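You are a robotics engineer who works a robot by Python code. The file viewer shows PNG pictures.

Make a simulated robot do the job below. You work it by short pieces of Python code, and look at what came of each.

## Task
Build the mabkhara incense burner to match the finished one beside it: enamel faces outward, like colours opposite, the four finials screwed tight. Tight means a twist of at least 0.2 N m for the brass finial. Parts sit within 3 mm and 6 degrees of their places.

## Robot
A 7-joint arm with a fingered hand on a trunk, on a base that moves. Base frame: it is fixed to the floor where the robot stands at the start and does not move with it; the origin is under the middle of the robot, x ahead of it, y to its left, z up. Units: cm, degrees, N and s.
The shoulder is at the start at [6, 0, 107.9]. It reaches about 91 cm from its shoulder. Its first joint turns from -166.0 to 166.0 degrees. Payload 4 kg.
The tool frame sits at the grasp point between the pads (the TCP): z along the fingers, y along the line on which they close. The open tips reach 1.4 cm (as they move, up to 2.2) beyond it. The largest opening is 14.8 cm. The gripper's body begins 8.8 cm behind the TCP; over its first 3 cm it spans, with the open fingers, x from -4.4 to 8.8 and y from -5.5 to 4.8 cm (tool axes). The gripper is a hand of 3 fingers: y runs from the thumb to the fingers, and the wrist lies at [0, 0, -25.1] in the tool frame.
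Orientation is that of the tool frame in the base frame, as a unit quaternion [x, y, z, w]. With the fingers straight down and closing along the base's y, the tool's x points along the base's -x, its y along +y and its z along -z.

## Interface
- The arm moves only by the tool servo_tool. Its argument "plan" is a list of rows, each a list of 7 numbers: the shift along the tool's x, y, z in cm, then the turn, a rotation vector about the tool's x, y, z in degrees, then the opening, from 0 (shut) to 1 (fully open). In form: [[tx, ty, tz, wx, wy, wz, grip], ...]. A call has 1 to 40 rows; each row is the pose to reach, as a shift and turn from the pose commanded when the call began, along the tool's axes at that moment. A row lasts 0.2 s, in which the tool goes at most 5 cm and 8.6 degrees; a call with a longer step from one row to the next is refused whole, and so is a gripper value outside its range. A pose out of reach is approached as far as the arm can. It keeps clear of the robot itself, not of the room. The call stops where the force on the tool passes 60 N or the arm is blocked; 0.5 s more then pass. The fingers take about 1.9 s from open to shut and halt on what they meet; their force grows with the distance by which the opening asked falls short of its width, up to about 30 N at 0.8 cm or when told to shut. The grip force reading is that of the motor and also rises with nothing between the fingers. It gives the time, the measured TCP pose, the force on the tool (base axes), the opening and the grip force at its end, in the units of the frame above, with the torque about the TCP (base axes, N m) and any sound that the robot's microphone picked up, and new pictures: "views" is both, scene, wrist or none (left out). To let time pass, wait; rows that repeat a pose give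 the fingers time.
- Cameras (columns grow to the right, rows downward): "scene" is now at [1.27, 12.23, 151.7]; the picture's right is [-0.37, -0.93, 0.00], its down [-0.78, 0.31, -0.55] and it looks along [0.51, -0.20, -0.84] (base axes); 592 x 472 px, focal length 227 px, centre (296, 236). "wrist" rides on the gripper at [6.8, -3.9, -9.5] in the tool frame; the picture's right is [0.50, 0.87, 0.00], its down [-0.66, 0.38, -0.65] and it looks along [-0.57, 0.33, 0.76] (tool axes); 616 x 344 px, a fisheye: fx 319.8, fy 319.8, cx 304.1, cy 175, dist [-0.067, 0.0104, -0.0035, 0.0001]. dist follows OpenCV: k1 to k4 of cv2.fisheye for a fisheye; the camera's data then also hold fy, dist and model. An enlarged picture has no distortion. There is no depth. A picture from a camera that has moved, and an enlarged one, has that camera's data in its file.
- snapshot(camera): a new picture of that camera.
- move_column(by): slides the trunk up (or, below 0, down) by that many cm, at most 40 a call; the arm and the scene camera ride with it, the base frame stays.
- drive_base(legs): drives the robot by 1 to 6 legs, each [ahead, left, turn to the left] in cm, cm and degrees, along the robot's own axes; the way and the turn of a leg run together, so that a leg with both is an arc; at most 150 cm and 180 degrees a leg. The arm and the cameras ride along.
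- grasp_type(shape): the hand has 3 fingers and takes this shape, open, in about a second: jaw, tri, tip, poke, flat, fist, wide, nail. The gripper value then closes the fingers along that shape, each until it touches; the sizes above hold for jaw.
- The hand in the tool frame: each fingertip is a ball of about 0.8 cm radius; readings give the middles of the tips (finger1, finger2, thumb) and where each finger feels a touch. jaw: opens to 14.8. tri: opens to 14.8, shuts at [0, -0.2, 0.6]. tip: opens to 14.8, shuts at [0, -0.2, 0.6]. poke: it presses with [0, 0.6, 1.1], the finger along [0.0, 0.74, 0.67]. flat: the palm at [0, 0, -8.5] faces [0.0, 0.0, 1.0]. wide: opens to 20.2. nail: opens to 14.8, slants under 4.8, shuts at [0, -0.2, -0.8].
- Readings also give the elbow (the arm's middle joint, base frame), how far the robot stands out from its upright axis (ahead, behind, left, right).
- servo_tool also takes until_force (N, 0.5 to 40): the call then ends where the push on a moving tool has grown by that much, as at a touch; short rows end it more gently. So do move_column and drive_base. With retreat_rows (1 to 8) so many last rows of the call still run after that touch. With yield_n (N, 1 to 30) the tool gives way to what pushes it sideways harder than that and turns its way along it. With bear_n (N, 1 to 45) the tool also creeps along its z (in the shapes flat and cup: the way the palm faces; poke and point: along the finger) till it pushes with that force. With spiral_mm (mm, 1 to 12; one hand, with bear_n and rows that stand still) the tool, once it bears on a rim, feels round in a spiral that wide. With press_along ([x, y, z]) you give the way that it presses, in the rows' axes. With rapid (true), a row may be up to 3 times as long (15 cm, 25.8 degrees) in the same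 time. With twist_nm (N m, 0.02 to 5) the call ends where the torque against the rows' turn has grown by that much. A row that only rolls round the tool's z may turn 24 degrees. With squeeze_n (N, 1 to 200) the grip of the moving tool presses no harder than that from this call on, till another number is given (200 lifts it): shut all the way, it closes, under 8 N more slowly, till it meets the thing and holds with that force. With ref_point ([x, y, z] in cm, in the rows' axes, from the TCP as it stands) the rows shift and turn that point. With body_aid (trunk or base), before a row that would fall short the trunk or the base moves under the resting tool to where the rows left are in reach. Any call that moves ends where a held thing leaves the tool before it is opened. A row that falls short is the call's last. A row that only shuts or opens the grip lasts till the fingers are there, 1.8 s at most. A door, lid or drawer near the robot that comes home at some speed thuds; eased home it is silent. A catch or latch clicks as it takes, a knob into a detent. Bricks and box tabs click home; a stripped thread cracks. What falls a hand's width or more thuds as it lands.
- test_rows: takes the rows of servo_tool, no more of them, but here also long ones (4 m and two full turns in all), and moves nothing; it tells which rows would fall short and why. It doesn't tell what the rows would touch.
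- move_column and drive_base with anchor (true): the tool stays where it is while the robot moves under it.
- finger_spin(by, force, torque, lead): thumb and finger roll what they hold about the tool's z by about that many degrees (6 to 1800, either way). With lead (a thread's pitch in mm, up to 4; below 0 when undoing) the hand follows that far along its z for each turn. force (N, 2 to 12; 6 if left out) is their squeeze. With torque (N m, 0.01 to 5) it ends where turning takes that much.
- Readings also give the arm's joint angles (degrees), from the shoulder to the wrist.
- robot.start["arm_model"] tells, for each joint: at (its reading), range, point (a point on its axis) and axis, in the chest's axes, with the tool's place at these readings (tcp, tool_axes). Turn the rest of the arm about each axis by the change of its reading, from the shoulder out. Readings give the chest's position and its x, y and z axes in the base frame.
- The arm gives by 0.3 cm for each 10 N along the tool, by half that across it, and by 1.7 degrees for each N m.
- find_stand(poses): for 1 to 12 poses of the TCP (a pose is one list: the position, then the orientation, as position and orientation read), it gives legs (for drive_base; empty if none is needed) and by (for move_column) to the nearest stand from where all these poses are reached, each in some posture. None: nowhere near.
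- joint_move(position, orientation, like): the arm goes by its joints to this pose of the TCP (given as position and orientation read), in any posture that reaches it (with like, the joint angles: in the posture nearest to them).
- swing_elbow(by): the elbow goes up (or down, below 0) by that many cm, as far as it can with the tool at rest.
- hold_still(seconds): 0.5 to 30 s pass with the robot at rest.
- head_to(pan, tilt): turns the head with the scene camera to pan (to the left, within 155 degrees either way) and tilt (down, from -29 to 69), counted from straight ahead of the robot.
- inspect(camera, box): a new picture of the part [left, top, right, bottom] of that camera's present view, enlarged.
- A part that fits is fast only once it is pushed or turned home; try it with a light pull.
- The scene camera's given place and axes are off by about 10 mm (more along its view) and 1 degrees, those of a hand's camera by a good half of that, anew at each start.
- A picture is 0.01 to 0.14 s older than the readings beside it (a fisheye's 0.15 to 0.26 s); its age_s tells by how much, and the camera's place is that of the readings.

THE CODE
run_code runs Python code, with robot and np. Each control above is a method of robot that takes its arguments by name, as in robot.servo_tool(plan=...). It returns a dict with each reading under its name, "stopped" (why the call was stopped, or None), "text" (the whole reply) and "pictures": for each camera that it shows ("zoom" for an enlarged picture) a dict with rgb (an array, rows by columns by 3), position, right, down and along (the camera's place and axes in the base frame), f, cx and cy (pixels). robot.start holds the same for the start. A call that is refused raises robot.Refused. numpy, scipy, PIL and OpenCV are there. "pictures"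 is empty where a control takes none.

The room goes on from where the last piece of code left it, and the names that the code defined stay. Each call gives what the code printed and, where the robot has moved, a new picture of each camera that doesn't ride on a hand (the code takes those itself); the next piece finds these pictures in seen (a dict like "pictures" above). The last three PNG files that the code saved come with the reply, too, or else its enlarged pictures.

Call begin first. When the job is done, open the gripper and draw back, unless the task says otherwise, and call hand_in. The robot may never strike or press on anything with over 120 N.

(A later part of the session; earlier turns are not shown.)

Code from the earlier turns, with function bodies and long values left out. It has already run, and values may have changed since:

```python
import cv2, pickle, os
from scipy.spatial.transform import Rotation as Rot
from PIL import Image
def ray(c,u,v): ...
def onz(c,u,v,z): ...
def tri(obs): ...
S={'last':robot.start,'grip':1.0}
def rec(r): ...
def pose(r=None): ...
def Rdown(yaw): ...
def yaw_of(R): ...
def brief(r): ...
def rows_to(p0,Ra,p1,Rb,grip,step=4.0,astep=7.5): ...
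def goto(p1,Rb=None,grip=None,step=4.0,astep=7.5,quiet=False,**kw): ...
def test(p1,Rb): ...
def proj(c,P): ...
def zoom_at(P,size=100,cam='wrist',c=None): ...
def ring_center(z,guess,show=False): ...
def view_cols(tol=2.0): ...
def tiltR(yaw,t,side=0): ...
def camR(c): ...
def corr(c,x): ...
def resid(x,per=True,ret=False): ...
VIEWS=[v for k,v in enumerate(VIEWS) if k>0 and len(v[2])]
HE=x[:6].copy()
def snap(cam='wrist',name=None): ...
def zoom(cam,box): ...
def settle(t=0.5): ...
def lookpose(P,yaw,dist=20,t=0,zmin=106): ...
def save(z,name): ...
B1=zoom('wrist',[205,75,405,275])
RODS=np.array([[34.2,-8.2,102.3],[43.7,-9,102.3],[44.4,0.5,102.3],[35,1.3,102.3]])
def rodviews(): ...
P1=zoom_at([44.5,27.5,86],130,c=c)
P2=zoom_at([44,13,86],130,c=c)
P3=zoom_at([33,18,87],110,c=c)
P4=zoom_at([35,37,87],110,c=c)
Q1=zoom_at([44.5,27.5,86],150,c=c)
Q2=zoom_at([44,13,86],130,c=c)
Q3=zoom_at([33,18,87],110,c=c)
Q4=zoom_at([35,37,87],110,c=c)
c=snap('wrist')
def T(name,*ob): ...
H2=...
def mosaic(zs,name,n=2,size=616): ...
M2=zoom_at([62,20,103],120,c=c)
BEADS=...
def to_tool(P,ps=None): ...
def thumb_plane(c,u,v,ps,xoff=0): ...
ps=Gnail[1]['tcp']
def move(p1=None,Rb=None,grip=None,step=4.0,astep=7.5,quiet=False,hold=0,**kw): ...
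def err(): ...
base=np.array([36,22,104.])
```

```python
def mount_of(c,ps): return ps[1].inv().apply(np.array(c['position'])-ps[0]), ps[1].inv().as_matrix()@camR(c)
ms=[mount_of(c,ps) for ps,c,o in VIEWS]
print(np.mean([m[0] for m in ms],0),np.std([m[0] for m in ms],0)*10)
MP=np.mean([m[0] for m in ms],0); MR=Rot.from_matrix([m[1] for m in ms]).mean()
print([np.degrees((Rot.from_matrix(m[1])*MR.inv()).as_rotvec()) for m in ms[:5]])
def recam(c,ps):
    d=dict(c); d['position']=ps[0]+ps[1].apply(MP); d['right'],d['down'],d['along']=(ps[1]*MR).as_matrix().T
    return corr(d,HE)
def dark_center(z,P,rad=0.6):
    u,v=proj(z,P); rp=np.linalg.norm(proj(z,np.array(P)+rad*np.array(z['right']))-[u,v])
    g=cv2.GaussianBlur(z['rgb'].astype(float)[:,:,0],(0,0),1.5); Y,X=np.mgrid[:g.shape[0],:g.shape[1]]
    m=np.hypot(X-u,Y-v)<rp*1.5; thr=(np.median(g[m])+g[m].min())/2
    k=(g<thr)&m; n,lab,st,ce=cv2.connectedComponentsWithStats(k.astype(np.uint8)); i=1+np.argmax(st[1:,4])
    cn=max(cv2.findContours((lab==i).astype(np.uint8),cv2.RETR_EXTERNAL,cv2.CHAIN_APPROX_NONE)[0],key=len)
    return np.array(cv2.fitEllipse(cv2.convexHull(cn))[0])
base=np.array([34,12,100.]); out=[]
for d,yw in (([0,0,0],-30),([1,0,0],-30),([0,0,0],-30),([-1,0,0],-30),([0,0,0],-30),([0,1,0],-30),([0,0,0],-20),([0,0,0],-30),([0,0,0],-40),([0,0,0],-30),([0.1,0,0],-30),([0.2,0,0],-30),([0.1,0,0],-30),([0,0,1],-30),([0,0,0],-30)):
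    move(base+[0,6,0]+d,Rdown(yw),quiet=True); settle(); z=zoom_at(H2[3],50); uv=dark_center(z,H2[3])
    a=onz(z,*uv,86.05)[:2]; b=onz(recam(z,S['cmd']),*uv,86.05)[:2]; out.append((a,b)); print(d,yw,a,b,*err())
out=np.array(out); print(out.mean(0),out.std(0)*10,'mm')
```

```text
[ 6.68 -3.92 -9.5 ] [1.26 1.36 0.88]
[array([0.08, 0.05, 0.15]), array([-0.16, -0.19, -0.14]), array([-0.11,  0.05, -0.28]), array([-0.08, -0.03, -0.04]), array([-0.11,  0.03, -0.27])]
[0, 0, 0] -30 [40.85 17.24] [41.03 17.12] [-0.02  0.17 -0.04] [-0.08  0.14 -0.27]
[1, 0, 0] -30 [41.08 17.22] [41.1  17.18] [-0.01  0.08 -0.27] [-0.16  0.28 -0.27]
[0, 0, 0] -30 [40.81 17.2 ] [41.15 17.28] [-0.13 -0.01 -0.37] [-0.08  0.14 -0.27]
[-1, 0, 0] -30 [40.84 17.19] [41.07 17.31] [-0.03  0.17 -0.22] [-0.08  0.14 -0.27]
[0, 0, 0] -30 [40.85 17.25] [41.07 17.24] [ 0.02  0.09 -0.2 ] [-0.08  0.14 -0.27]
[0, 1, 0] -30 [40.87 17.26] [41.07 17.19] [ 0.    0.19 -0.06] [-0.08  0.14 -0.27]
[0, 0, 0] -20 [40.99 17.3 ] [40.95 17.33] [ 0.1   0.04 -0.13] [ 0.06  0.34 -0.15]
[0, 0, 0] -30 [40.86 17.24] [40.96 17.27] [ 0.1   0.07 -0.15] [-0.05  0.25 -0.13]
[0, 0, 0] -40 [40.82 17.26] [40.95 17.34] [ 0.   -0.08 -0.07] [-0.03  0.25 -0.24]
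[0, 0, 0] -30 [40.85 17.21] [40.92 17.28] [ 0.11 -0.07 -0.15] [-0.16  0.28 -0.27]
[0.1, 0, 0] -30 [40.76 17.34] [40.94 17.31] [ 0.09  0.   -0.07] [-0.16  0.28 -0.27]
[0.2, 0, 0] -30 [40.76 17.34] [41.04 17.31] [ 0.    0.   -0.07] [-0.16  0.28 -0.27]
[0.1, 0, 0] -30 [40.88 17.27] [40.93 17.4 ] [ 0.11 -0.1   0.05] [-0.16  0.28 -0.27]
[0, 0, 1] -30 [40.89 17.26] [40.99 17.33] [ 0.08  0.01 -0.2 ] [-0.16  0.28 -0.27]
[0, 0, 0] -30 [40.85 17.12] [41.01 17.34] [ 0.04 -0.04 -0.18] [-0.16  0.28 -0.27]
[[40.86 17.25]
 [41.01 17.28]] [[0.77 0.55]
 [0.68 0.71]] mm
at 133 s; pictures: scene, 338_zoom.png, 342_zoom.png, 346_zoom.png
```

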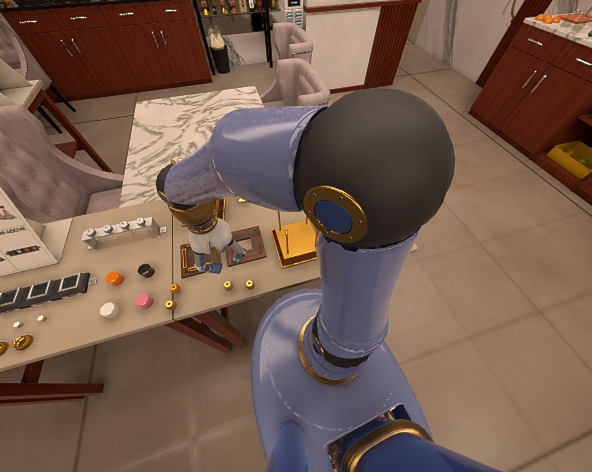

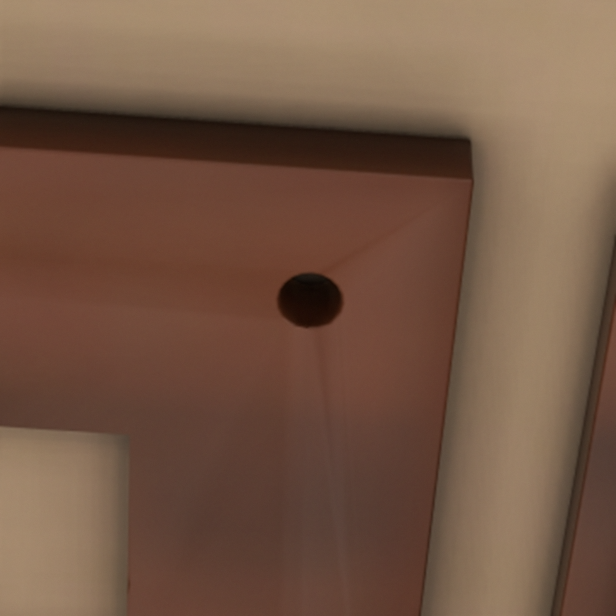

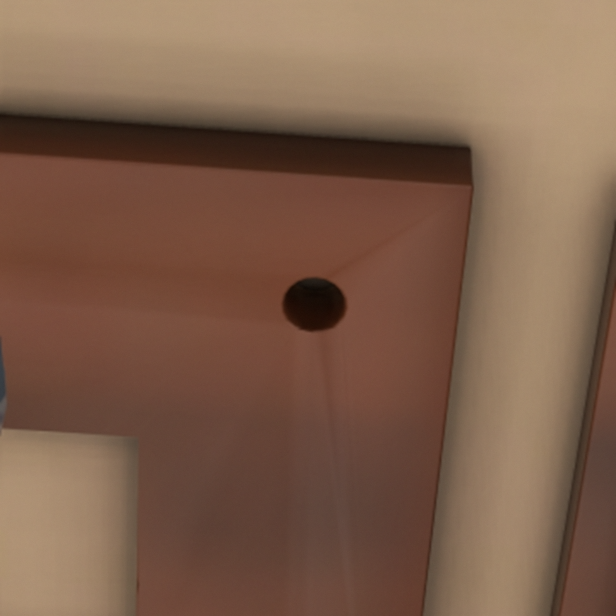

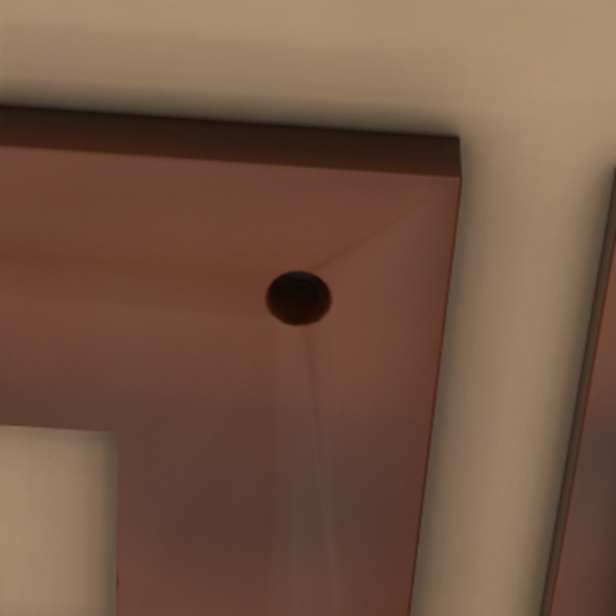

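```python
ZT=85.2
S['cmd']=(S['cmd'][0]+[0.03,0.03,-0.12], Rot.from_rotvec(np.radians([-0.08,0.22,-0.22]))*S['cmd'][1])
def circ(P,r,n=40):
    a=np.linspace(0,2*np.pi,n); return np.array(P,float)+np.stack([r*np.cos(a),r*np.sin(a),0*a],1)
def draw(z,curves,name=None,col=(0,255,0)):
    im=np.ascontiguousarray(z['rgb'].copy())
    for cu in curves:
        uv=np.atleast_2d(proj(z,cu))
        if len(uv)==1: cv2.drawMarker(im,tuple(int(round(a)) for a in uv[0]),col,cv2.MARKER_CROSS,10,1)
        else: cv2.polylines(im,[np.round(uv*16).astype(np.int32)],False,col,1,cv2.LINE_AA,4)
    if name: Image.fromarray(im).save(name)
    return im
b=BEADS[0]
move([b[0],b[1],96],Rdown(-30),grip=0.3); move([b[0],b[1],90.5]); settle()
z=zoom_at(b,110); draw(z,[circ(b,0.89),circ(b,0.39)],'a.png'); snap('wrist','w.png'); print(S['last']['text'])
```

```text
t 133.8 p [30.27 14.11 95.91] yaw -30.1 tilt 0.4 F [-0.2, -0.8, -0.2] T [0.04, 0.03, 0.01] w 4.45 gf 0.1 stop None
t 134.7 p [30.4  14.25 90.27] yaw -30.1 tilt 0.3 F [0.4, -0.7, -0.4] T [-0.04, -0.02, 0.0] w 4.45 gf 0.1 stop None
t: 135.2
position: [30.43, 14.29, 90.48]
orientation: [0.261, 0.965, -0.001, 0.002]
contact_force: [0.1, -0.8, 0.2]
mean force: [-0.01, -0.05, 0.13]
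torque: [-0.02, 0.03, -0.01]
grip_width: 4.45
grip_force: 0.1
shape: tip
fingertips: [[2.67, 1.51, 0.59], [-2.59, 1.53, 0.62], [-0.01, -3.02, 0.58]]
joint angles: [-4.9, 7.8, 26.8, 140.5, -7.1, 32.6, -22.3]
elbow: [13.47, 2.25, 140.77]
trunk travel left (down, up): [-51.4, 7.6]
robot x, y, heading: [-0.34, 0.01, -0.3]
stands out: [37.3, 28.5, 31.4, 26.1]
chest position: [-0.05, 0.04, 107.65]
chest axes: [[1.0, 0.0, -0.0001], [0.0, 1.0, -0.0001], [0.0001, 0.0001, 1.0]]
head pan, tilt: [-21.5, 57.0]
at 135 s; pictures: scene, a.png, w.png
```

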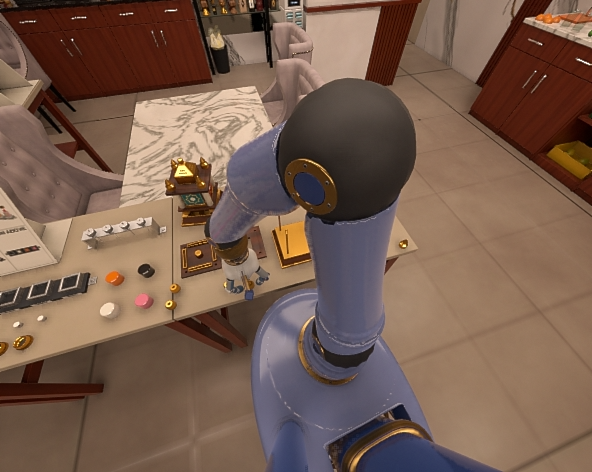

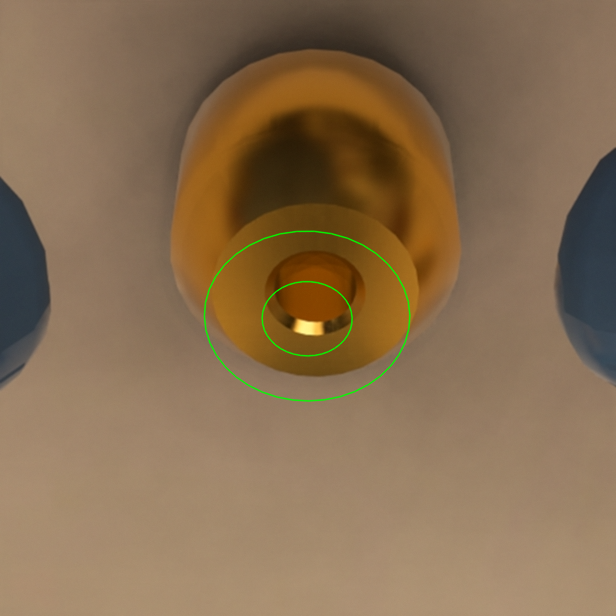

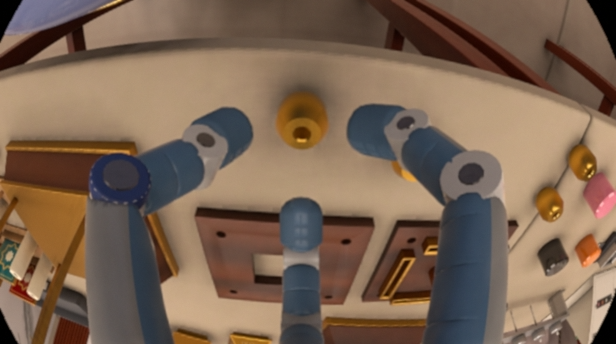

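```python
print(T('b0',(P3,(110,202)),(Q3,(881-616,412)),(z,(316,292))), onz(z,316,292,87.6), onz(recam(z,S['cmd']),316,292,87.6))
def grip(g,sq=None,n=1,**kw):
    if sq: kw['squeeze_n']=sq
    r=rec(robot.servo_tool(plan=[[0,0,0,0,0,0,float(g)]]*n,**kw)); S['grip']=g
    if r['stopped']: S['cmd']=pose(r)
    brief(r); print('   tips',r['fingertips'],[ (k,v) for k,v in r.items() if 'touch' in k or 'sound' in k or 'feel' in k]); return r
move([30.38,14.15,86.95],until_force=5,step=1.0)
r=grip(0,sq=8,n=3); print(r['text']); settle()
zg=zoom('wrist',[249,110,359,220]); save(zg,'a.png')
move([30.38,14.15,92],step=1.5); settle(1); print(S['last']['text'])
zh=zoom('wrist',[249,110,359,220]); save(zh,'b.png')
```

```text
b0 [30.46 14.15 87.54] [0.03, 0.13, 0.14]
[30.46 14.15 87.54] [30.27 14.23 87.6 ] [30.6  14.18 87.6 ]
t 137.0 p [30.27 14.27 86.97] yaw -30.3 tilt 0.3 F [0.0, -0.2, 0.2] T [0.01, -0.03, 0.02] w 4.45 gf 0.0 stop None
t 138.8 p [30.26 14.28 86.99] yaw -30.3 tilt 0.3 F [-0.1, 0.3, -0.1] T [0.01, -0.01, 0.01] w 2.05 gf 5.4 stop None
   tips [[1.58, 0.93, 0.66], [-1.71, 0.9, 0.57], [0.02, -1.74, 0.55]] [('touch', [[1.11, 0.75, 0.58], [-1.16, 0.76, 0.61], [-0.05, -1.07, 0.56]])]
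t: 138.8
position: [30.26, 14.28, 86.99]
orientation: [0.261, 0.965, -0.001, 0.002]
contact_force: [-0.1, 0.3, -0.1]
mean force: [-0.2, -0.09, 0.14]
torque: [0.01, -0.01, 0.01]
grip_width: 2.05
grip_force: 5.4
shape: tip
fingertips: [[1.58, 0.93, 0.66], [-1.71, 0.9, 0.57], [0.02, -1.74, 0.55]]
touch: [[1.11, 0.75, 0.58], [-1.16, 0.76, 0.61], [-0.05, -1.07, 0.56]]
joint angles: [-8.2, 14.1, 23.9, 142.0, -13.9, 25.7, -15.7]
elbow: [17.2, 3.24, 140.0]
joints allow a turn about the tool's z of: [270.0, -210.0]
trunk travel left (down, up): [-51.4, 7.6]
robot x, y, heading: [-0.34, 0.01, -0.3]
stands out: [36.4, 28.5, 31.4, 26.1]
chest position: [-0.05, 0.04, 107.65]
chest axes: [[1.0, 0.0, -0.0001], [0.0, 1.0, -0.0001], [0.0001, 0.0001, 1.0]]
head pan, tilt: [-21.5, 57.0]
t 140.5 p [30.34 14.07 91.99] yaw -30.3 tilt 0.3 F [0.2, 0.1, -0.5] T [-0.01, -0.01, -0.05] w 2.11 gf 7.8 stop None
t: 141.5
position: [30.32, 14.06, 91.98]
orientation: [0.261, 0.965, -0.001, 0.002]
contact_force: [0.1, 0.7, -0.6]
mean force: [0.31, 0.06, -0.93]
torque: [0.01, -0.01, 0.03]
grip_width: 2.11
grip_force: 7.8
shape: tip
fingertips: [[1.58, 0.93, 0.66], [-1.71, 0.9, 0.57], [0.04, -1.62, 0.46]]
touch: [[1.0, 0.65, 0.59], [-1.09, 0.82, 0.55], [0.01, -1.1, 0.57]]
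joint angles: [-3.8, 4.9, 27.4, 139.6, -4.4, 36.0, -25.1]
elbow: [12.03, 2.08, 141.13]
trunk travel left (down, up): [-51.4, 7.6]
robot x, y, heading: [-0.34, 0.01, -0.3]
stands out: [36.5, 28.5, 31.4, 26.1]
chest position: [0.01, 0.05, 107.81]
chest axes: [[1.0, 0.0, 0.0], [0.0, 1.0, -0.0001], [0.0, 0.0001, 1.0]]
head pan, tilt: [-21.5, 57.0]
at 141 s; pictures: scene, a.png, b.png
```

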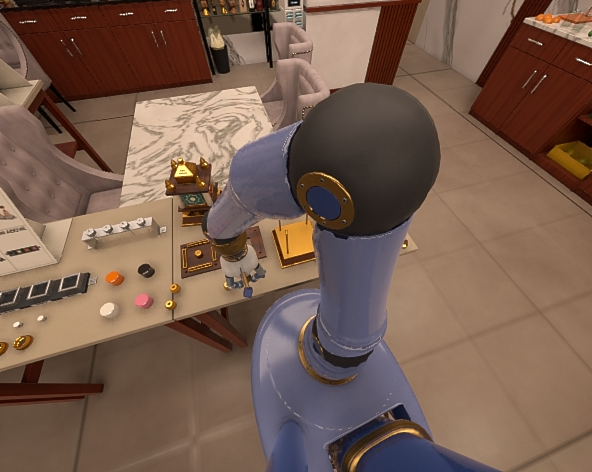

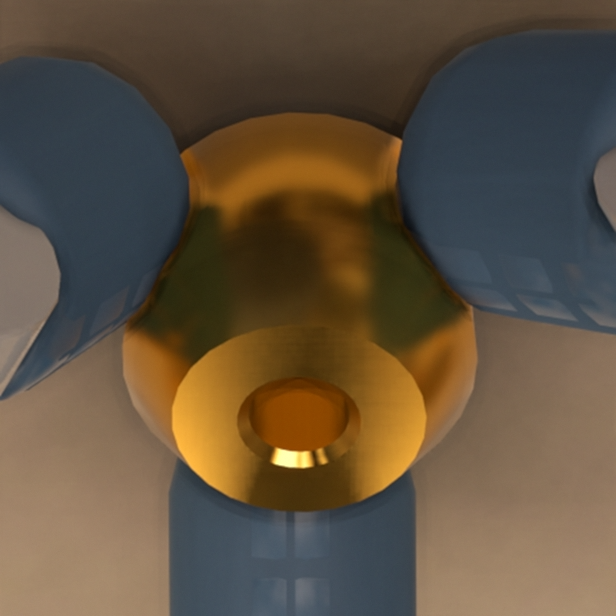

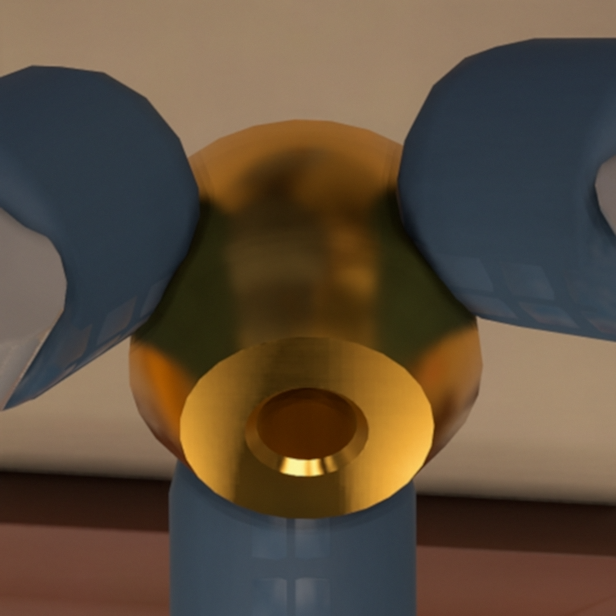

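```python
MP=np.array([6.75,-3.9,-9.5])
IDP=(np.zeros(3),Rot.identity())
def toolcam(z): return recam(z,IDP)
def ontool(z,u,v,zt): return onz(toolcam(z),u,v,zt)
for zz,uv,e in ((zg,(299,420),(173,426)),(zh,(307,428),(181,434))):
    for zt in (-0.7,-0.6,-0.5): print(zt,ontool(zz,*uv,zt),np.linalg.norm(ontool(zz,e[0],uv[1],zt)-ontool(zz,e[1],uv[1],zt)))
BT=ontool(zh,307,428,-0.6)
RZ=101.85
def over(P,off,R,z):
    q=np.array(P,float)-R.apply([off[0],off[1],0]); q[2]=z; return q
R=Rdown(-30)
move([31,12,107],R); move(over(RODS[1],BT,R,RZ+1.85+2.0),R); settle()
z=zoom('wrist',[249,90,359,200]); draw(z,[circ(RODS[1],0.2)],'a.png'); brief(S['last'])
zs=zoom_at(RODS[1]+[0,0,2],40,cam='scene'); save(zs,'b.png')
```

```text
-0.7 [ 0.1   0.05 -0.7 ] 1.7573920307680828
-0.6 [ 0.02  0.09 -0.6 ] 1.7771912190719898
-0.5 [-0.06  0.14 -0.5 ] 1.7969904073758958
-0.7 [ 0.06  0.13 -0.7 ] 1.7646740536832775
-0.6 [-0.02  0.18 -0.6 ] 1.7845552829549403
-0.5 [-0.1   0.23 -0.5 ] 1.804436512226602
t 142.7 p [ 30.8   12.21 106.92] yaw -30.3 tilt 0.3 F [0.2, 0.2, -0.6] T [0.03, 0.01, 0.03] w 2.12 gf 7.9 stop None
t 144.4 p [ 43.04  -9.79 105.53] yaw -30.1 tilt 0.0 F [0.1, -1.2, 0.1] T [-0.01, 0.02, -0.01] w 2.17 gf 8.5 stop None
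t 144.9 p [ 43.01  -9.77 105.52] yaw -30.1 tilt 0.4 F [0.4, 0.6, -1.0] T [0.01, -0.03, -0.01] w 2.18 gf 8.4 stop None
at 145 s; pictures: scene, a.png, b.png
```

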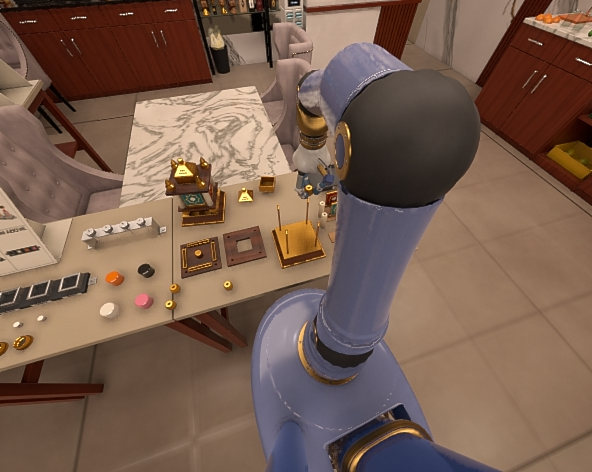

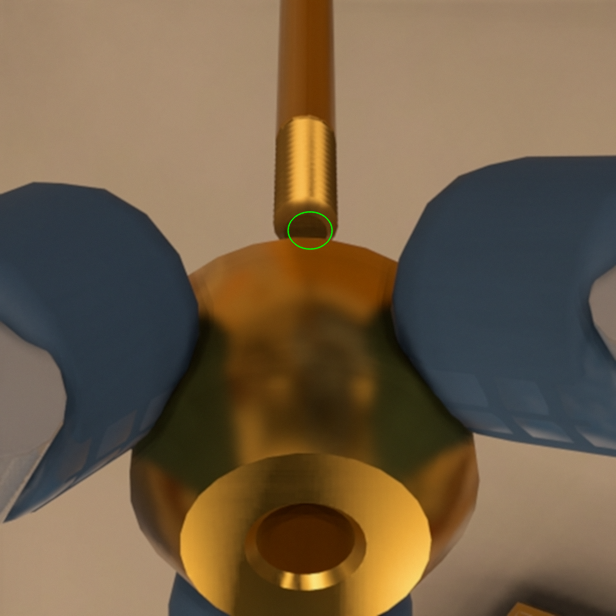

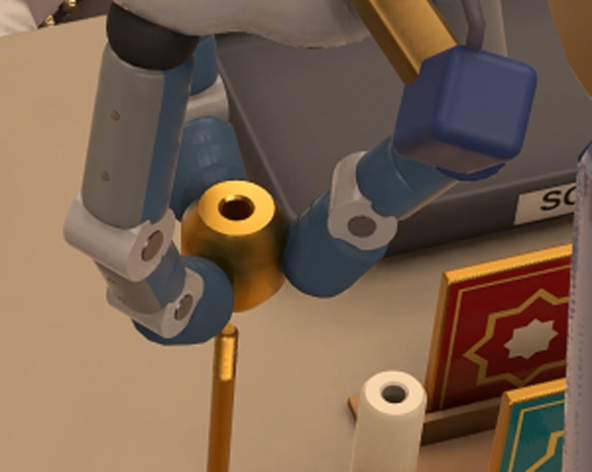

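```python
def zest(): return 0.5*(pose()[0][2]+S['cmd'][0][2])
bt=ontool(z,305,545,-0.6); rt=ontool(z,305,231,zest()-RZ); print(bt,rt, onz(z,305,231,RZ),RODS[1])
d=S['cmd'][1].apply([*(rt-bt)[:2],0]); print(d)
p=S['cmd'][0]+d; move([p[0],p[1],RZ+1.85+0.6]); 
r=move([p[0],p[1],RZ+1.85-1.5],step=0.2,until_force=2.5); settle(); brief(S['last']); print(S['last']['mean force'])
z=zoom('wrist',[249,110,359,220]); save(z,'a.png')
zs=zoom_at(RODS[1]+[0,0,1],40,cam='scene'); save(zs,'b.png')
```

```text
[-0.07  0.19 -0.6 ] [-0.21  0.27  3.76] [ 43.18  -9.77 101.85] [ 43.18  -9.73 101.85]
[ 0.16 -0.    0.  ]
t 145.7 p [ 43.05  -9.57 104.46] yaw -30.1 tilt 0.4 F [0.0, -0.7, -0.2] T [0.02, 0.03, -0.03] w 2.18 gf 7.9 stop None
t 147.7 p [ 43.24  -9.87 103.28] yaw -30.1 tilt 0.4 F [-1.6, 1.1, -1.0] T [0.05, 0.05, -0.02] w 2.19 gf 8.5 stop stopped in row 7: the force on the tool changed by as much as was asked; the commanded pose now lies on the row's line, as far along as the tool got
t 148.2 p [ 43.24  -9.87 103.29] yaw -30.1 tilt 0.4 F [-1.1, 0.7, -0.6] T [0.01, -0.01, -0.01] w 2.19 gf 8.0 stop None
[-0.93, 1.08, -1.31]
at 148 s; pictures: scene, a.png, b.png
```

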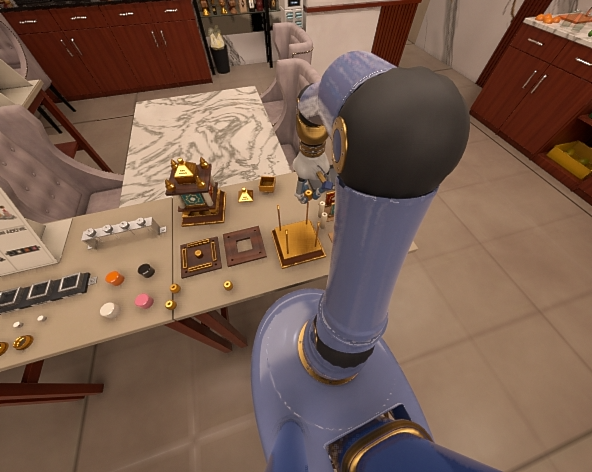

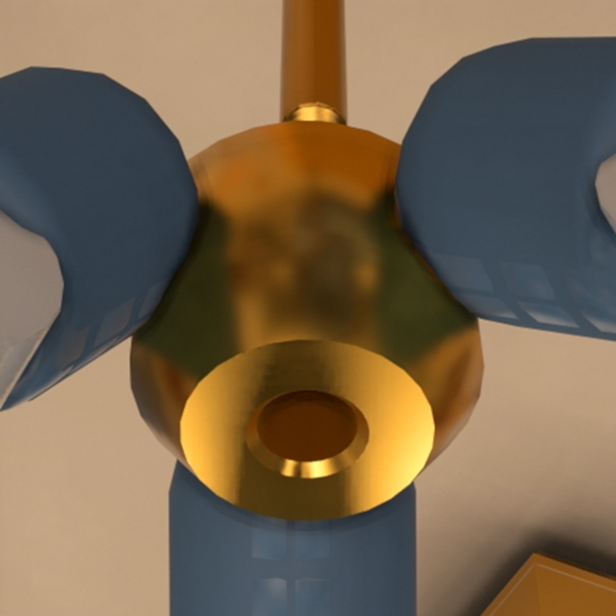

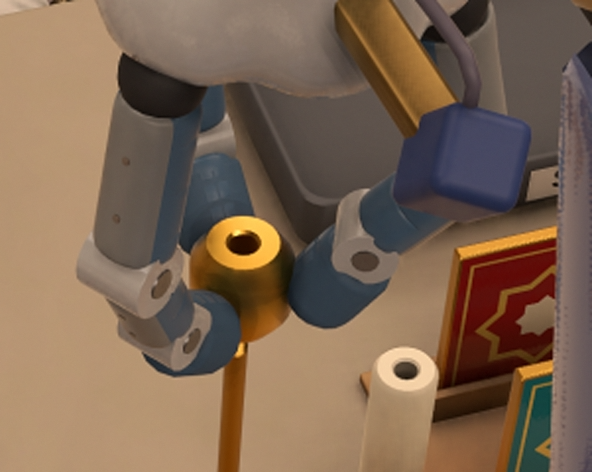

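```python
def move(p1=None,Rb=None,grip=None,step=4.0,astep=7.5,quiet=False,hold=0,**kw):
    p0,Ra=S['cmd']
    if p1 is None: p1=p0
    p1=np.array(p1,float)
    if Rb is None: Rb=Ra
    if grip is None: grip=S['grip']
    rows=rows_to(p0,Ra,p1,Rb,grip,step,astep); rows+= [rows[-1]]*hold
    assert len(rows)<=40,len(rows)
    r=rec(robot.servo_tool(plan=rows,**kw)); S['grip']=grip
    if not r['stopped']: S['cmd']=(p1,Rb)
    elif "row's line" in r['stopped'] and np.linalg.norm(p1-p0)>1e-6 and (Ra.inv()*Rb).magnitude()<0.01:
        d=p1-p0; t=np.clip((pose(r)[0]-p0)@d/(d@d),0,1); S['cmd']=(p0+t*d,Rb)
    else: S['cmd']=pose(r)
    if not quiet or (r['stopped'] and 'changed by as much' not in r['stopped']): brief(r)
    for k in r:
        if 'sound' in k or 'hear' in k: print('SOUND',r[k])
    return r
def mforce(t=0.5): return np.array(settle(t)['mean force'])
S['cmd']=(np.array([p[0],p[1],103.29]),Rdown(-30))
def slide(zend,w0,dz=1.0,fmax=4.0,gain=0.04,maxit=25,verbose=True):
    stuck=0
    for it in range(maxit):
        F=mforce(); p=S['cmd'][0].copy()
        if verbose: print('  z %.2f'%pose()[0][2],'xy',p[:2],'F',F)
        if p[2]<=zend+0.02: return True
        if F[2]+w0>fmax*0.6: stuck+=1
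        else: stuck=0
        if stuck>=2: return False
        lat=np.clip(F[:2]*gain,-0.12,0.12)
        if np.hypot(*F[:2])>0.6: p[:2]+=lat
        z0=p[2]; p[2]=max(zend,p[2]-dz) if stuck==0 else p[2]
        r=move(p,step=0.35,until_force=fmax,quiet=True)
        if r['stopped'] and z0-S['cmd'][0][2]<0.1: stuck+=1
    return False
print(slide(94.4,0.9))
snap('wrist','w.png'); zs=zoom_at(RODS[1]+[0,0,-4],60,cam='scene'); save(zs,'b.png')
```

```text
z 103.29 xy [43.23 -9.88] F [-0.57  1.03 -0.93]
  z 102.44 xy [43.21 -9.84] F [ 0.15  1.75 -0.18]
  z 101.44 xy [43.22 -9.77] F [-0.8  -0.21 -0.55]
  z 100.49 xy [43.19 -9.78] F [-0.97 -0.29 -0.46]
  z 99.50 xy [43.15 -9.79] F [-0.33  0.27 -1.11]
  z 98.38 xy [43.15 -9.79] F [-0.17  0.64 -0.63]
  z 97.42 xy [43.14 -9.76] F [-0.46  0.22 -0.98]
  z 96.26 xy [43.14 -9.76] F [ 0.15 -0.17 -0.71]
  z 95.34 xy [43.14 -9.76] F [-1.26  0.76 -1.03]
  z 94.52 xy [43.09 -9.73] F [-0.07  0.34 -0.87]
True
at 162 s; pictures: scene, w.png, b.png
```

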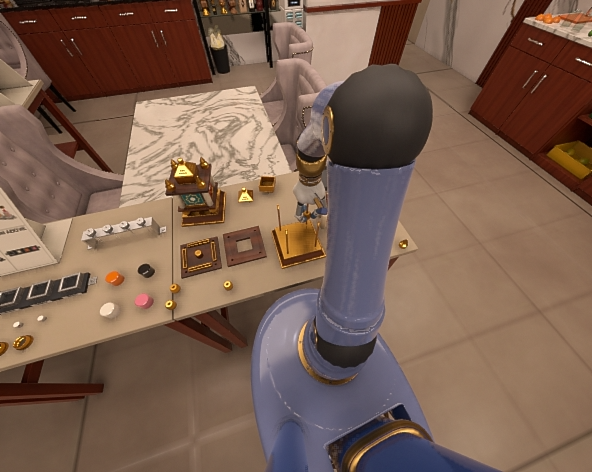

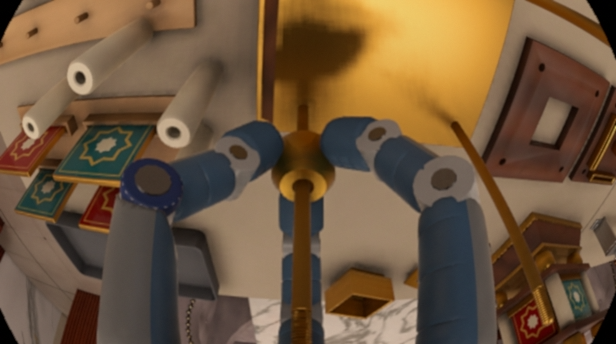

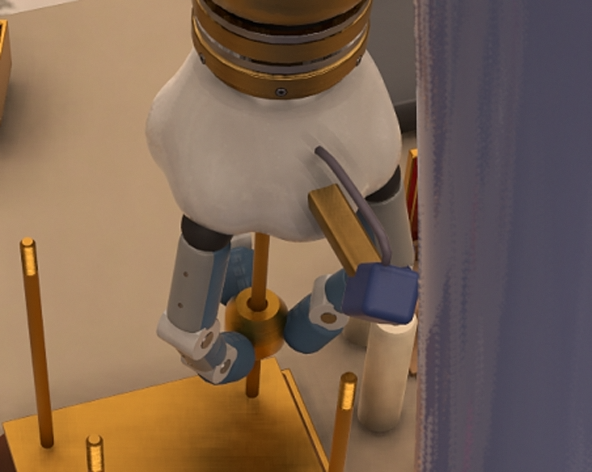

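```python
p=S['cmd'][0].copy(); p[2]=94.0; move(p,step=0.3,until_force=3)
r=grip(0.25); print(r['text'][-300:]); r=settle(1); print([k for k in r])
p[2]=106; move(p,step=2.5,until_force=6); settle()
z=zoom_at(RODS[1]-[0,0,9],150); save(z,'a.png')
```

```text
t 163.2 p [43.13 -9.77 94.17] yaw -30.1 tilt 0.4 F [-0.4, -0.2, -0.6] T [0.0, -0.01, 0.0] w 2.08 gf 8.2 stop None
t 164.4 p [43.14 -9.77 94.14] yaw -30.1 tilt 0.4 F [-0.4, 0.1, 0.0] T [0.05, 0.0, 0.03] w 3.49 gf 0.1 stop None
   tips [[2.25, 1.27, 0.66], [-2.19, 1.36, 0.61], [0.06, -2.63, 0.65]] []
low a turn about the tool's z of: [300.0, -150.0]
trunk travel left (down, up): [-51.4, 7.6]
robot x, y, heading: [-0.34, 0.01, -0.3]
stands out: [49.6, 28.5, 31.4, 26.1]
chest position: [0.02, 0.04, 107.8]
chest axes: [[1.0, 0.0, 0.0], [0.0, 1.0, 0.0], [0.0, 0.0, 1.0]]
head pan, tilt: [-21.5, 57.0]
['stopped', 'text', 't', 'position', 'orientation', 'contact_force', 'mean force', 'torque', 'grip_width', 'grip_force', 'shape', 'fingertips', 'joint angles', 'elbow', 'trunk travel left (down, up)', 'robot x, y, heading', 'stands out', 'chest position', 'chest axes', 'head pan, tilt', 'pictures']
t 170.6 p [ 43.15  -9.93 106.15] yaw -30.1 tilt 0.4 F [0.4, 0.2, -1.0] T [-0.02, -0.01, 0.01] w 3.5 gf 0.0 stop None
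at 171 s; pictures: scene, a.png
```

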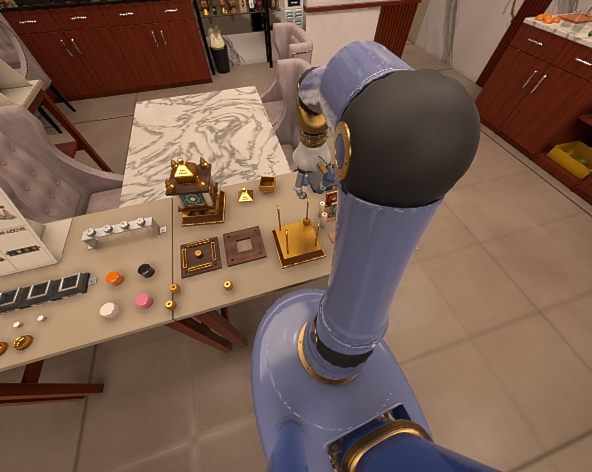

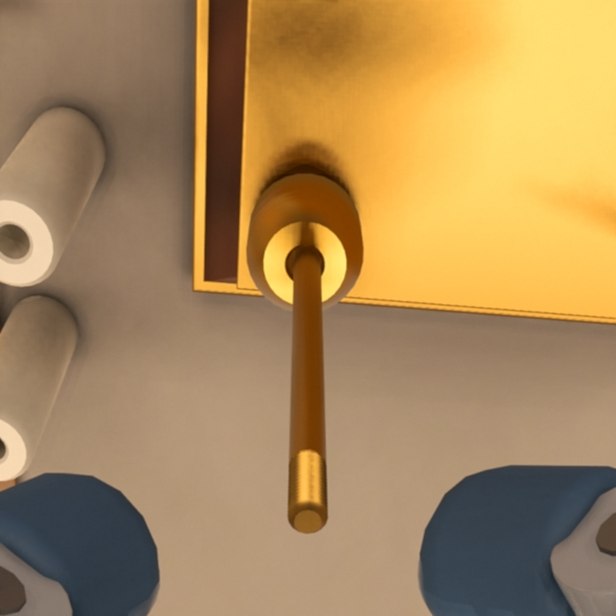

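```python
def pick_bead(i,yaw=-30):
    b=BEADS[i]+[-0.1,0,0]; R=Rdown(yaw)
    p=S['cmd'][0]; move([p[0],p[1],max(p[2],106)],quiet=True)
    move([b[0],max(b[1],14),106],R,grip=0.3,quiet=True); move([b[0],b[1],91],quiet=True); settle()
    z=zoom_at(b,110); im=draw(z,[circ(b,0.89),circ(b,0.39)])
    r=move([b[0],b[1],86.95],until_force=5,step=1.0)
    assert not r['stopped']
    grip(0,sq=8,n=4); move([b[0],b[1],92],step=1.5,quiet=True); print('load',mforce(1),S['last']['grip_width'])
    move([b[0],max(b[1],14),107],quiet=True); return im
def hover(k,off,h,yaw=-30,box=[249,90,359,200]):
    R=Rdown(yaw); move(over(RODS[k],off,R,107),R,quiet=True); move(over(RODS[k],off,R,RZ+h+2.6),R,quiet=True); settle(); brief(S['last'])
    z=zoom('wrist',box); return z
im=pick_bead(1)
z=hover(2,[-0.03,0.12],1.85)
mosaic([im,draw(z,[circ(RODS[2],0.2)])],'a.png')
```

```text
t 177.3 p [32.57 20.33 87.03] yaw -30.3 tilt 0.3 F [-0.1, 0.8, 0.4] T [0.01, -0.03, 0.01] w 4.33 gf 0.0 stop None
t 179.0 p [32.57 20.33 86.99] yaw -30.3 tilt 0.3 F [-0.1, 0.1, 0.2] T [0.0, 0.03, 0.03] w 2.07 gf 5.4 stop None
   tips [[1.65, 1.08, 0.61], [-1.53, 0.94, 0.68], [0.03, -1.69, 0.58]] [('touch', [[1.29, 0.67, 0.54], [-1.01, 0.6, 0.58], [0.06, -1.25, 0.63]])]
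load [-0.16 -0.02 -0.68] 1.99
t 185.2 p [ 44.04  -0.63 106.15] yaw -30.3 tilt 0.4 F [-0.2, -0.5, -1.4] T [-0.01, 0.0, 0.01] w 2.05 gf 8.5 stop None
at 185 s; pictures: scene, a.png
```

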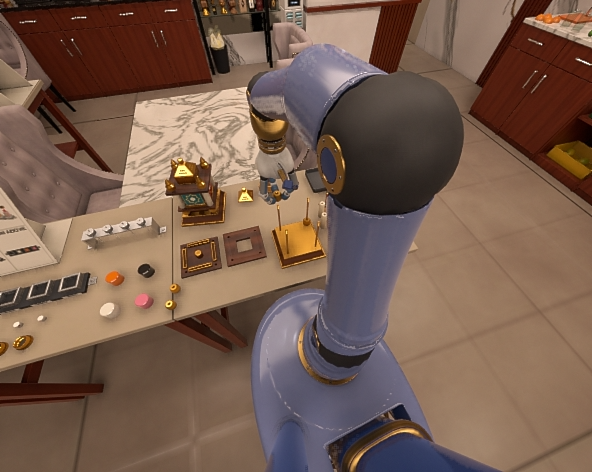

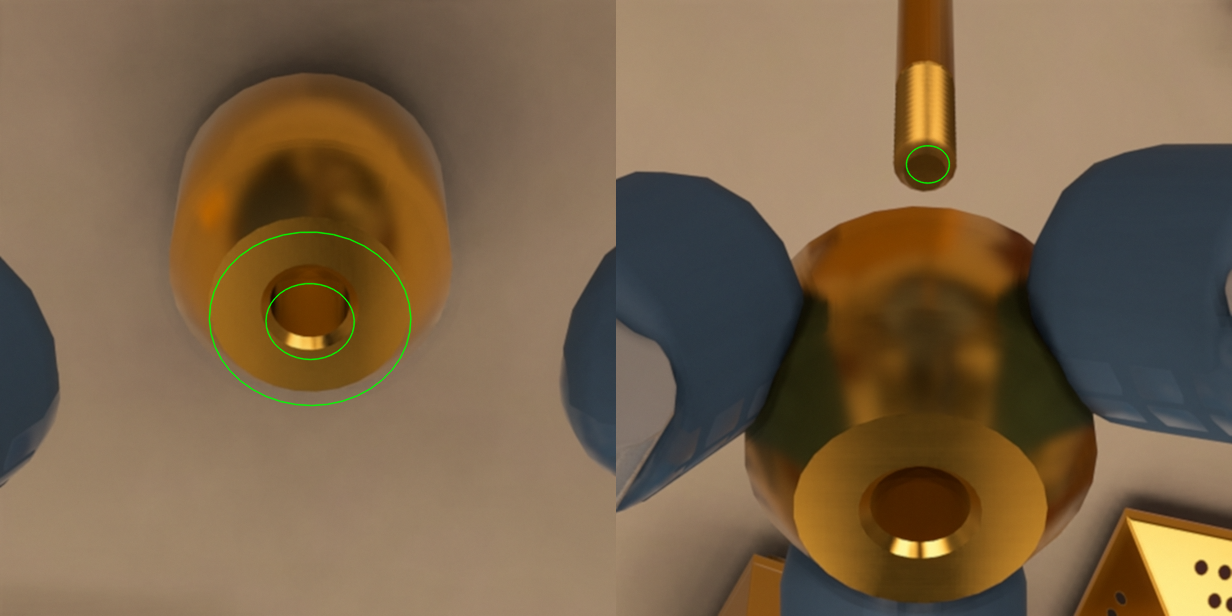

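```python
def held_disc(z,uc,vc,wpx,D):
    zt=-0.5
    for _ in range(6):
        c=toolcam(z); d=np.linalg.norm(onz(c,uc-wpx/2,vc,zt)-onz(c,uc+wpx/2,vc,zt)); zt=c['position'][2]+(zt-c['position'][2])*D/d
    return ontool(z,uc,vc,zt)
def thread_on(bt,rt,length,zend,w0,bias=(-0.05,0.03)):
    d=S['cmd'][1].apply([*(rt-bt)[:2],0]); d[:2]+=bias; print('shift',d)
    h=bt[2]+length
    p=S['cmd'][0]+d; move([p[0],p[1],RZ+h+0.5],quiet=True)
    r=move([p[0],p[1],RZ+h-1.0],step=0.15,until_force=3); print('depth',RZ+h-pose()[0][2])
    if RZ+h-pose()[0][2]<0.25: print('ON TOP?',mforce()); return False
    return slide(zend,w0)
def release_up(g=0.25,zup=106):
    grip(g); settle(1); p=S['cmd'][0].copy(); p[2]=zup; move(p,step=2.5,until_force=6); settle()
bt=held_disc(z,304.5,511,253,1.785); rt=ontool(z,309,168,zest()-RZ); print(bt,rt,onz(z,309,168,RZ))
ok=thread_on(bt,rt,2.42,94.1,0.8); print(ok)
if ok:
    release_up(); save(zoom_at(RODS[2]-[0,0,9],150),'a.png')
```

```text
[ 0.19  0.04 -0.58] [0.06 0.16 4.37] [ 44.05  -0.6  101.85]
shift [0.13 0.07 0.  ]
t 188.1 p [ 44.06  -0.55 102.77] yaw -30.3 tilt 0.4 F [0.4, -0.2, -1.2] T [-0.03, -0.01, -0.03] w 1.97 gf 7.8 stop None
depth 0.9232996554217863
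  z 102.77 xy [44.03 -0.6 ] F [ 0.42 -0.31 -0.74]
  z 101.90 xy [44.03 -0.6 ] F [ 1.11 -2.04  0.18]
  z 100.87 xy [44.07 -0.68] F [ 1.79  0.02 -0.25]
  z 99.83 xy [44.14 -0.68] F [1.04 2.29 0.42]
  z 98.73 xy [44.19 -0.59] F [-0.28  0.24 -0.94]
  z 97.95 xy [44.19 -0.59] F [ 0.05 -0.51 -0.95]
  z 96.71 xy [44.19 -0.59] F [-0.49  0.67 -0.47]
  z 95.73 xy [44.17 -0.56] F [ 0.53 -0.7  -0.71]
  z 94.74 xy [44.19 -0.59] F [-1.21 -0.4  -0.51]
  z 94.19 xy [44.14 -0.61] F [ 0.5  -0.02 -0.59]
True
t 203.2 p [43.98 -0.77 94.17] yaw -30.3 tilt 0.4 F [1.2, -0.2, -0.1] T [-0.01, -0.02, 0.01] w 3.49 gf 0.1 stop None
   tips [[2.35, 1.42, 0.59], [-2.17, 1.26, 0.59], [0.01, -2.65, 0.6]] []
t 209.3 p [ 43.97  -0.7  106.11] yaw -30.3 tilt 0.4 F [-0.5, 0.5, -0.3] T [0.02, 0.0, 0.01] w 3.55 gf 0.1 stop None
at 210 s; pictures: scene, a.png
```

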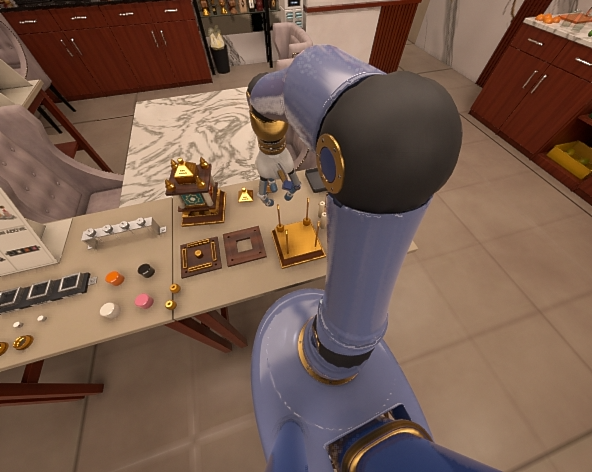

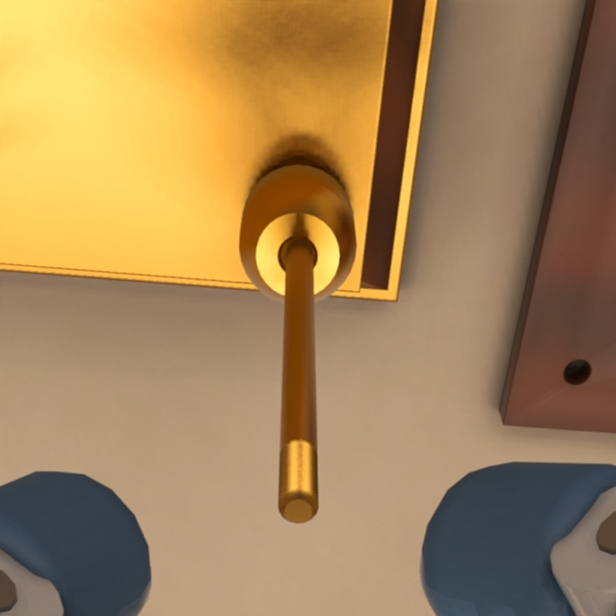

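```python
BEADS[:,2]=87.56; BEADS[2:,0]-=0.05
im=pick_bead(3)
z=hover(0,[0.05,0.1],1.85)
mosaic([im,draw(z,[circ(RODS[0],0.2)])],'a.png')
```

```text
t 216.4 p [37.33 35.26 86.89] yaw -30.2 tilt 0.4 F [-0.7, -0.1, -0.7] T [-0.04, 0.0, -0.02] w 4.33 gf 0.0 stop None
t 218.4 p [37.33 35.28 86.93] yaw -30.2 tilt 0.4 F [0.1, 0.9, 0.1] T [0.0, -0.02, 0.0] w 1.94 gf 8.3 stop None
   tips [[1.7, 0.7, 0.56], [-1.73, 0.96, 0.64], [0.08, -1.62, 0.51]] [('touch', [[1.06, 0.7, 0.67], [-1.05, 0.73, 0.57], [-0.02, -0.99, 0.52]])]
load [-0.11  0.16 -0.66] 1.88
t 225.9 p [ 33.81  -9.07 106.71] yaw -30.1 tilt 0.3 F [0.3, 0.9, -0.8] T [0.02, 0.0, -0.02] w 1.83 gf 8.6 stop None
at 226 s; pictures: scene, a.png
```

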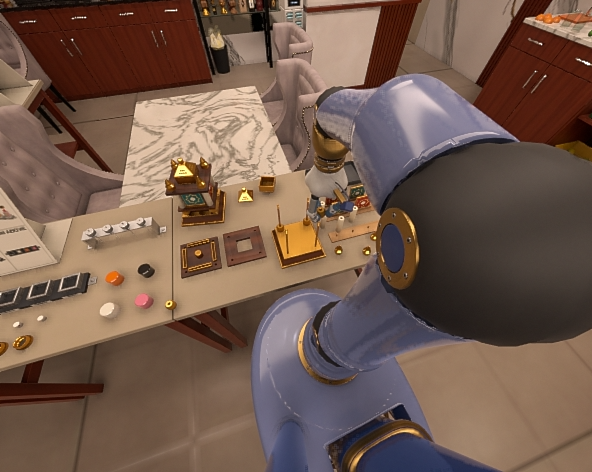

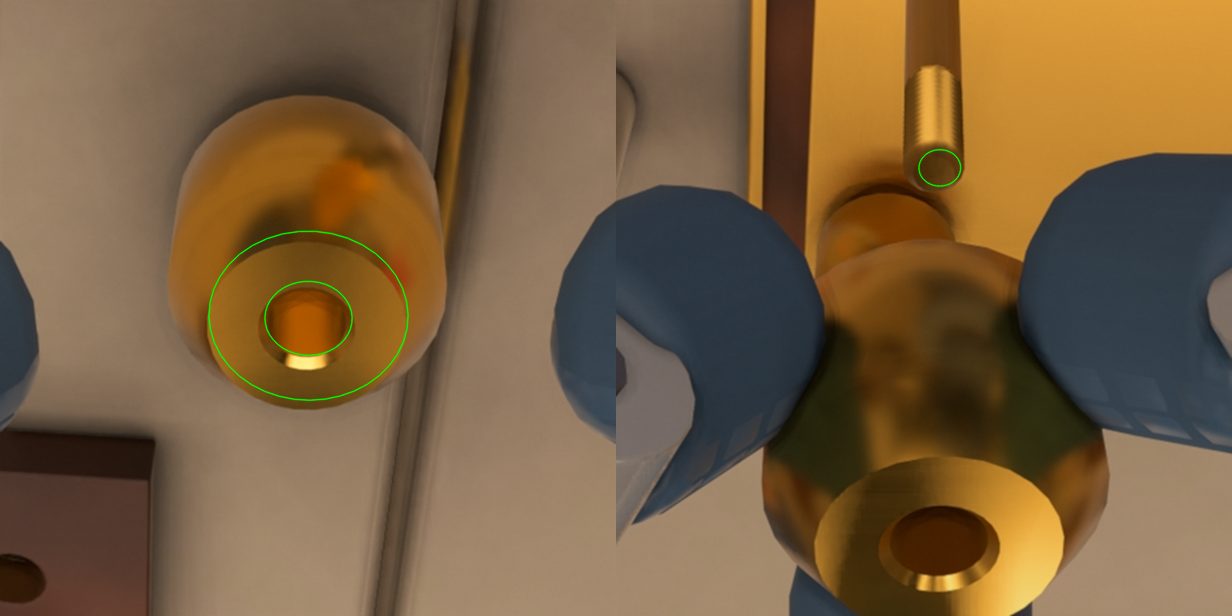

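```python
bt=held_disc(z,323.5,548,249.5,1.785); rt=ontool(z,318,168,zest()-RZ); print(bt,rt,onz(z,318,168,RZ),S['cmd'][0])
ok=thread_on(bt,rt,2.42,94.1,0.8,bias=(0,0.03)); print(ok)
if ok:
    release_up(); save(zoom_at(RODS[0]-[0,0,9],150),'b.png')
    im=pick_bead(2)
    z=hover(3,[0.05,0.1],1.85)
    mosaic([im,draw(z,[circ(RODS[3],0.2)])],'a.png')
```

```text
[-0.01  0.31 -0.62] [-0.04  0.32  4.66] [ 34.05  -8.96 101.85] [ 34.03  -9.02 106.3 ]
shift [0.03 0.02 0.  ]
t 228.8 p [ 33.96  -8.97 102.7 ] yaw -30.1 tilt 0.3 F [-1.0, -1.2, -0.3] T [-0.01, 0.03, 0.01] w 1.86 gf 8.1 stop None
depth 0.9454623226833547
  z 102.70 xy [34.06 -9.  ] F [-0.51 -0.56 -0.21]
  z 101.71 xy [34.04 -9.02] F [-0.46 -0.49 -0.58]
  z 100.71 xy [34.03 -9.04] F [-0.42  0.52 -0.58]
  z 99.75 xy [34.01 -9.02] F [-0.33 -0.25 -0.94]
  z 98.66 xy [34.01 -9.02] F [-0.78  0.08 -0.95]
  z 97.71 xy [33.98 -9.02] F [ 0.05  0.04 -1.03]
  z 96.82 xy [33.98 -9.02] F [-0.4   0.98 -0.43]
  z 95.65 xy [33.96 -8.98] F [-0.12  0.02 -0.83]
  z 94.85 xy [33.96 -8.98] F [-1.42 -0.38 -0.4 ]
  z 94.22 xy [33.91 -8.99] F [ 1.06 -1.34  0.25]
True
t 244.0 p [33.87 -8.97 94.2 ] yaw -30.0 tilt 0.2 F [0.0, 0.4, 0.5] T [0.02, 0.01, 0.01] w 3.61 gf 0.0 stop None
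   tips [[2.28, 1.37, 0.56], [-2.27, 1.41, 0.51], [0.04, -2.62, 0.56]] []
t 250.2 p [ 33.77  -8.77 106.2 ] yaw -30.0 tilt 0.3 F [-0.1, -0.7, 0.9] T [0.01, 0.01, -0.03] w 3.63 gf 0.0 stop None
t 257.8 p [32.86 36.73 87.17] yaw -30.0 tilt 0.2 F [0.3, -0.3, -0.2] T [-0.04, 0.02, 0.03] w 4.33 gf 0.1 stop None
t 259.7 p [32.88 36.74 87.15] yaw -30.0 tilt 0.2 F [0.0, -0.5, 0.3] T [0.01, 0.05, 0.03] w 2.01 gf 6.4 stop None
   tips [[1.68, 0.9, 0.6], [-1.66, 0.88, 0.59], [0.01, -1.67, 0.6]] [('touch', [[1.2, 0.66, 0.58], [-1.08, 0.79, 0.59], [-0.07, -1.13, 0.64]])]
load [-0.16  0.22 -0.67] 2.07
t 266.7 p [ 34.54  -0.14 106.34] yaw -30.0 tilt 0.1 F [0.4, 0.8, -1.2] T [0.0, 0.02, -0.01] w 2.08 gf 7.8 stop None
at 267 s; pictures: scene, b.png, a.png
```

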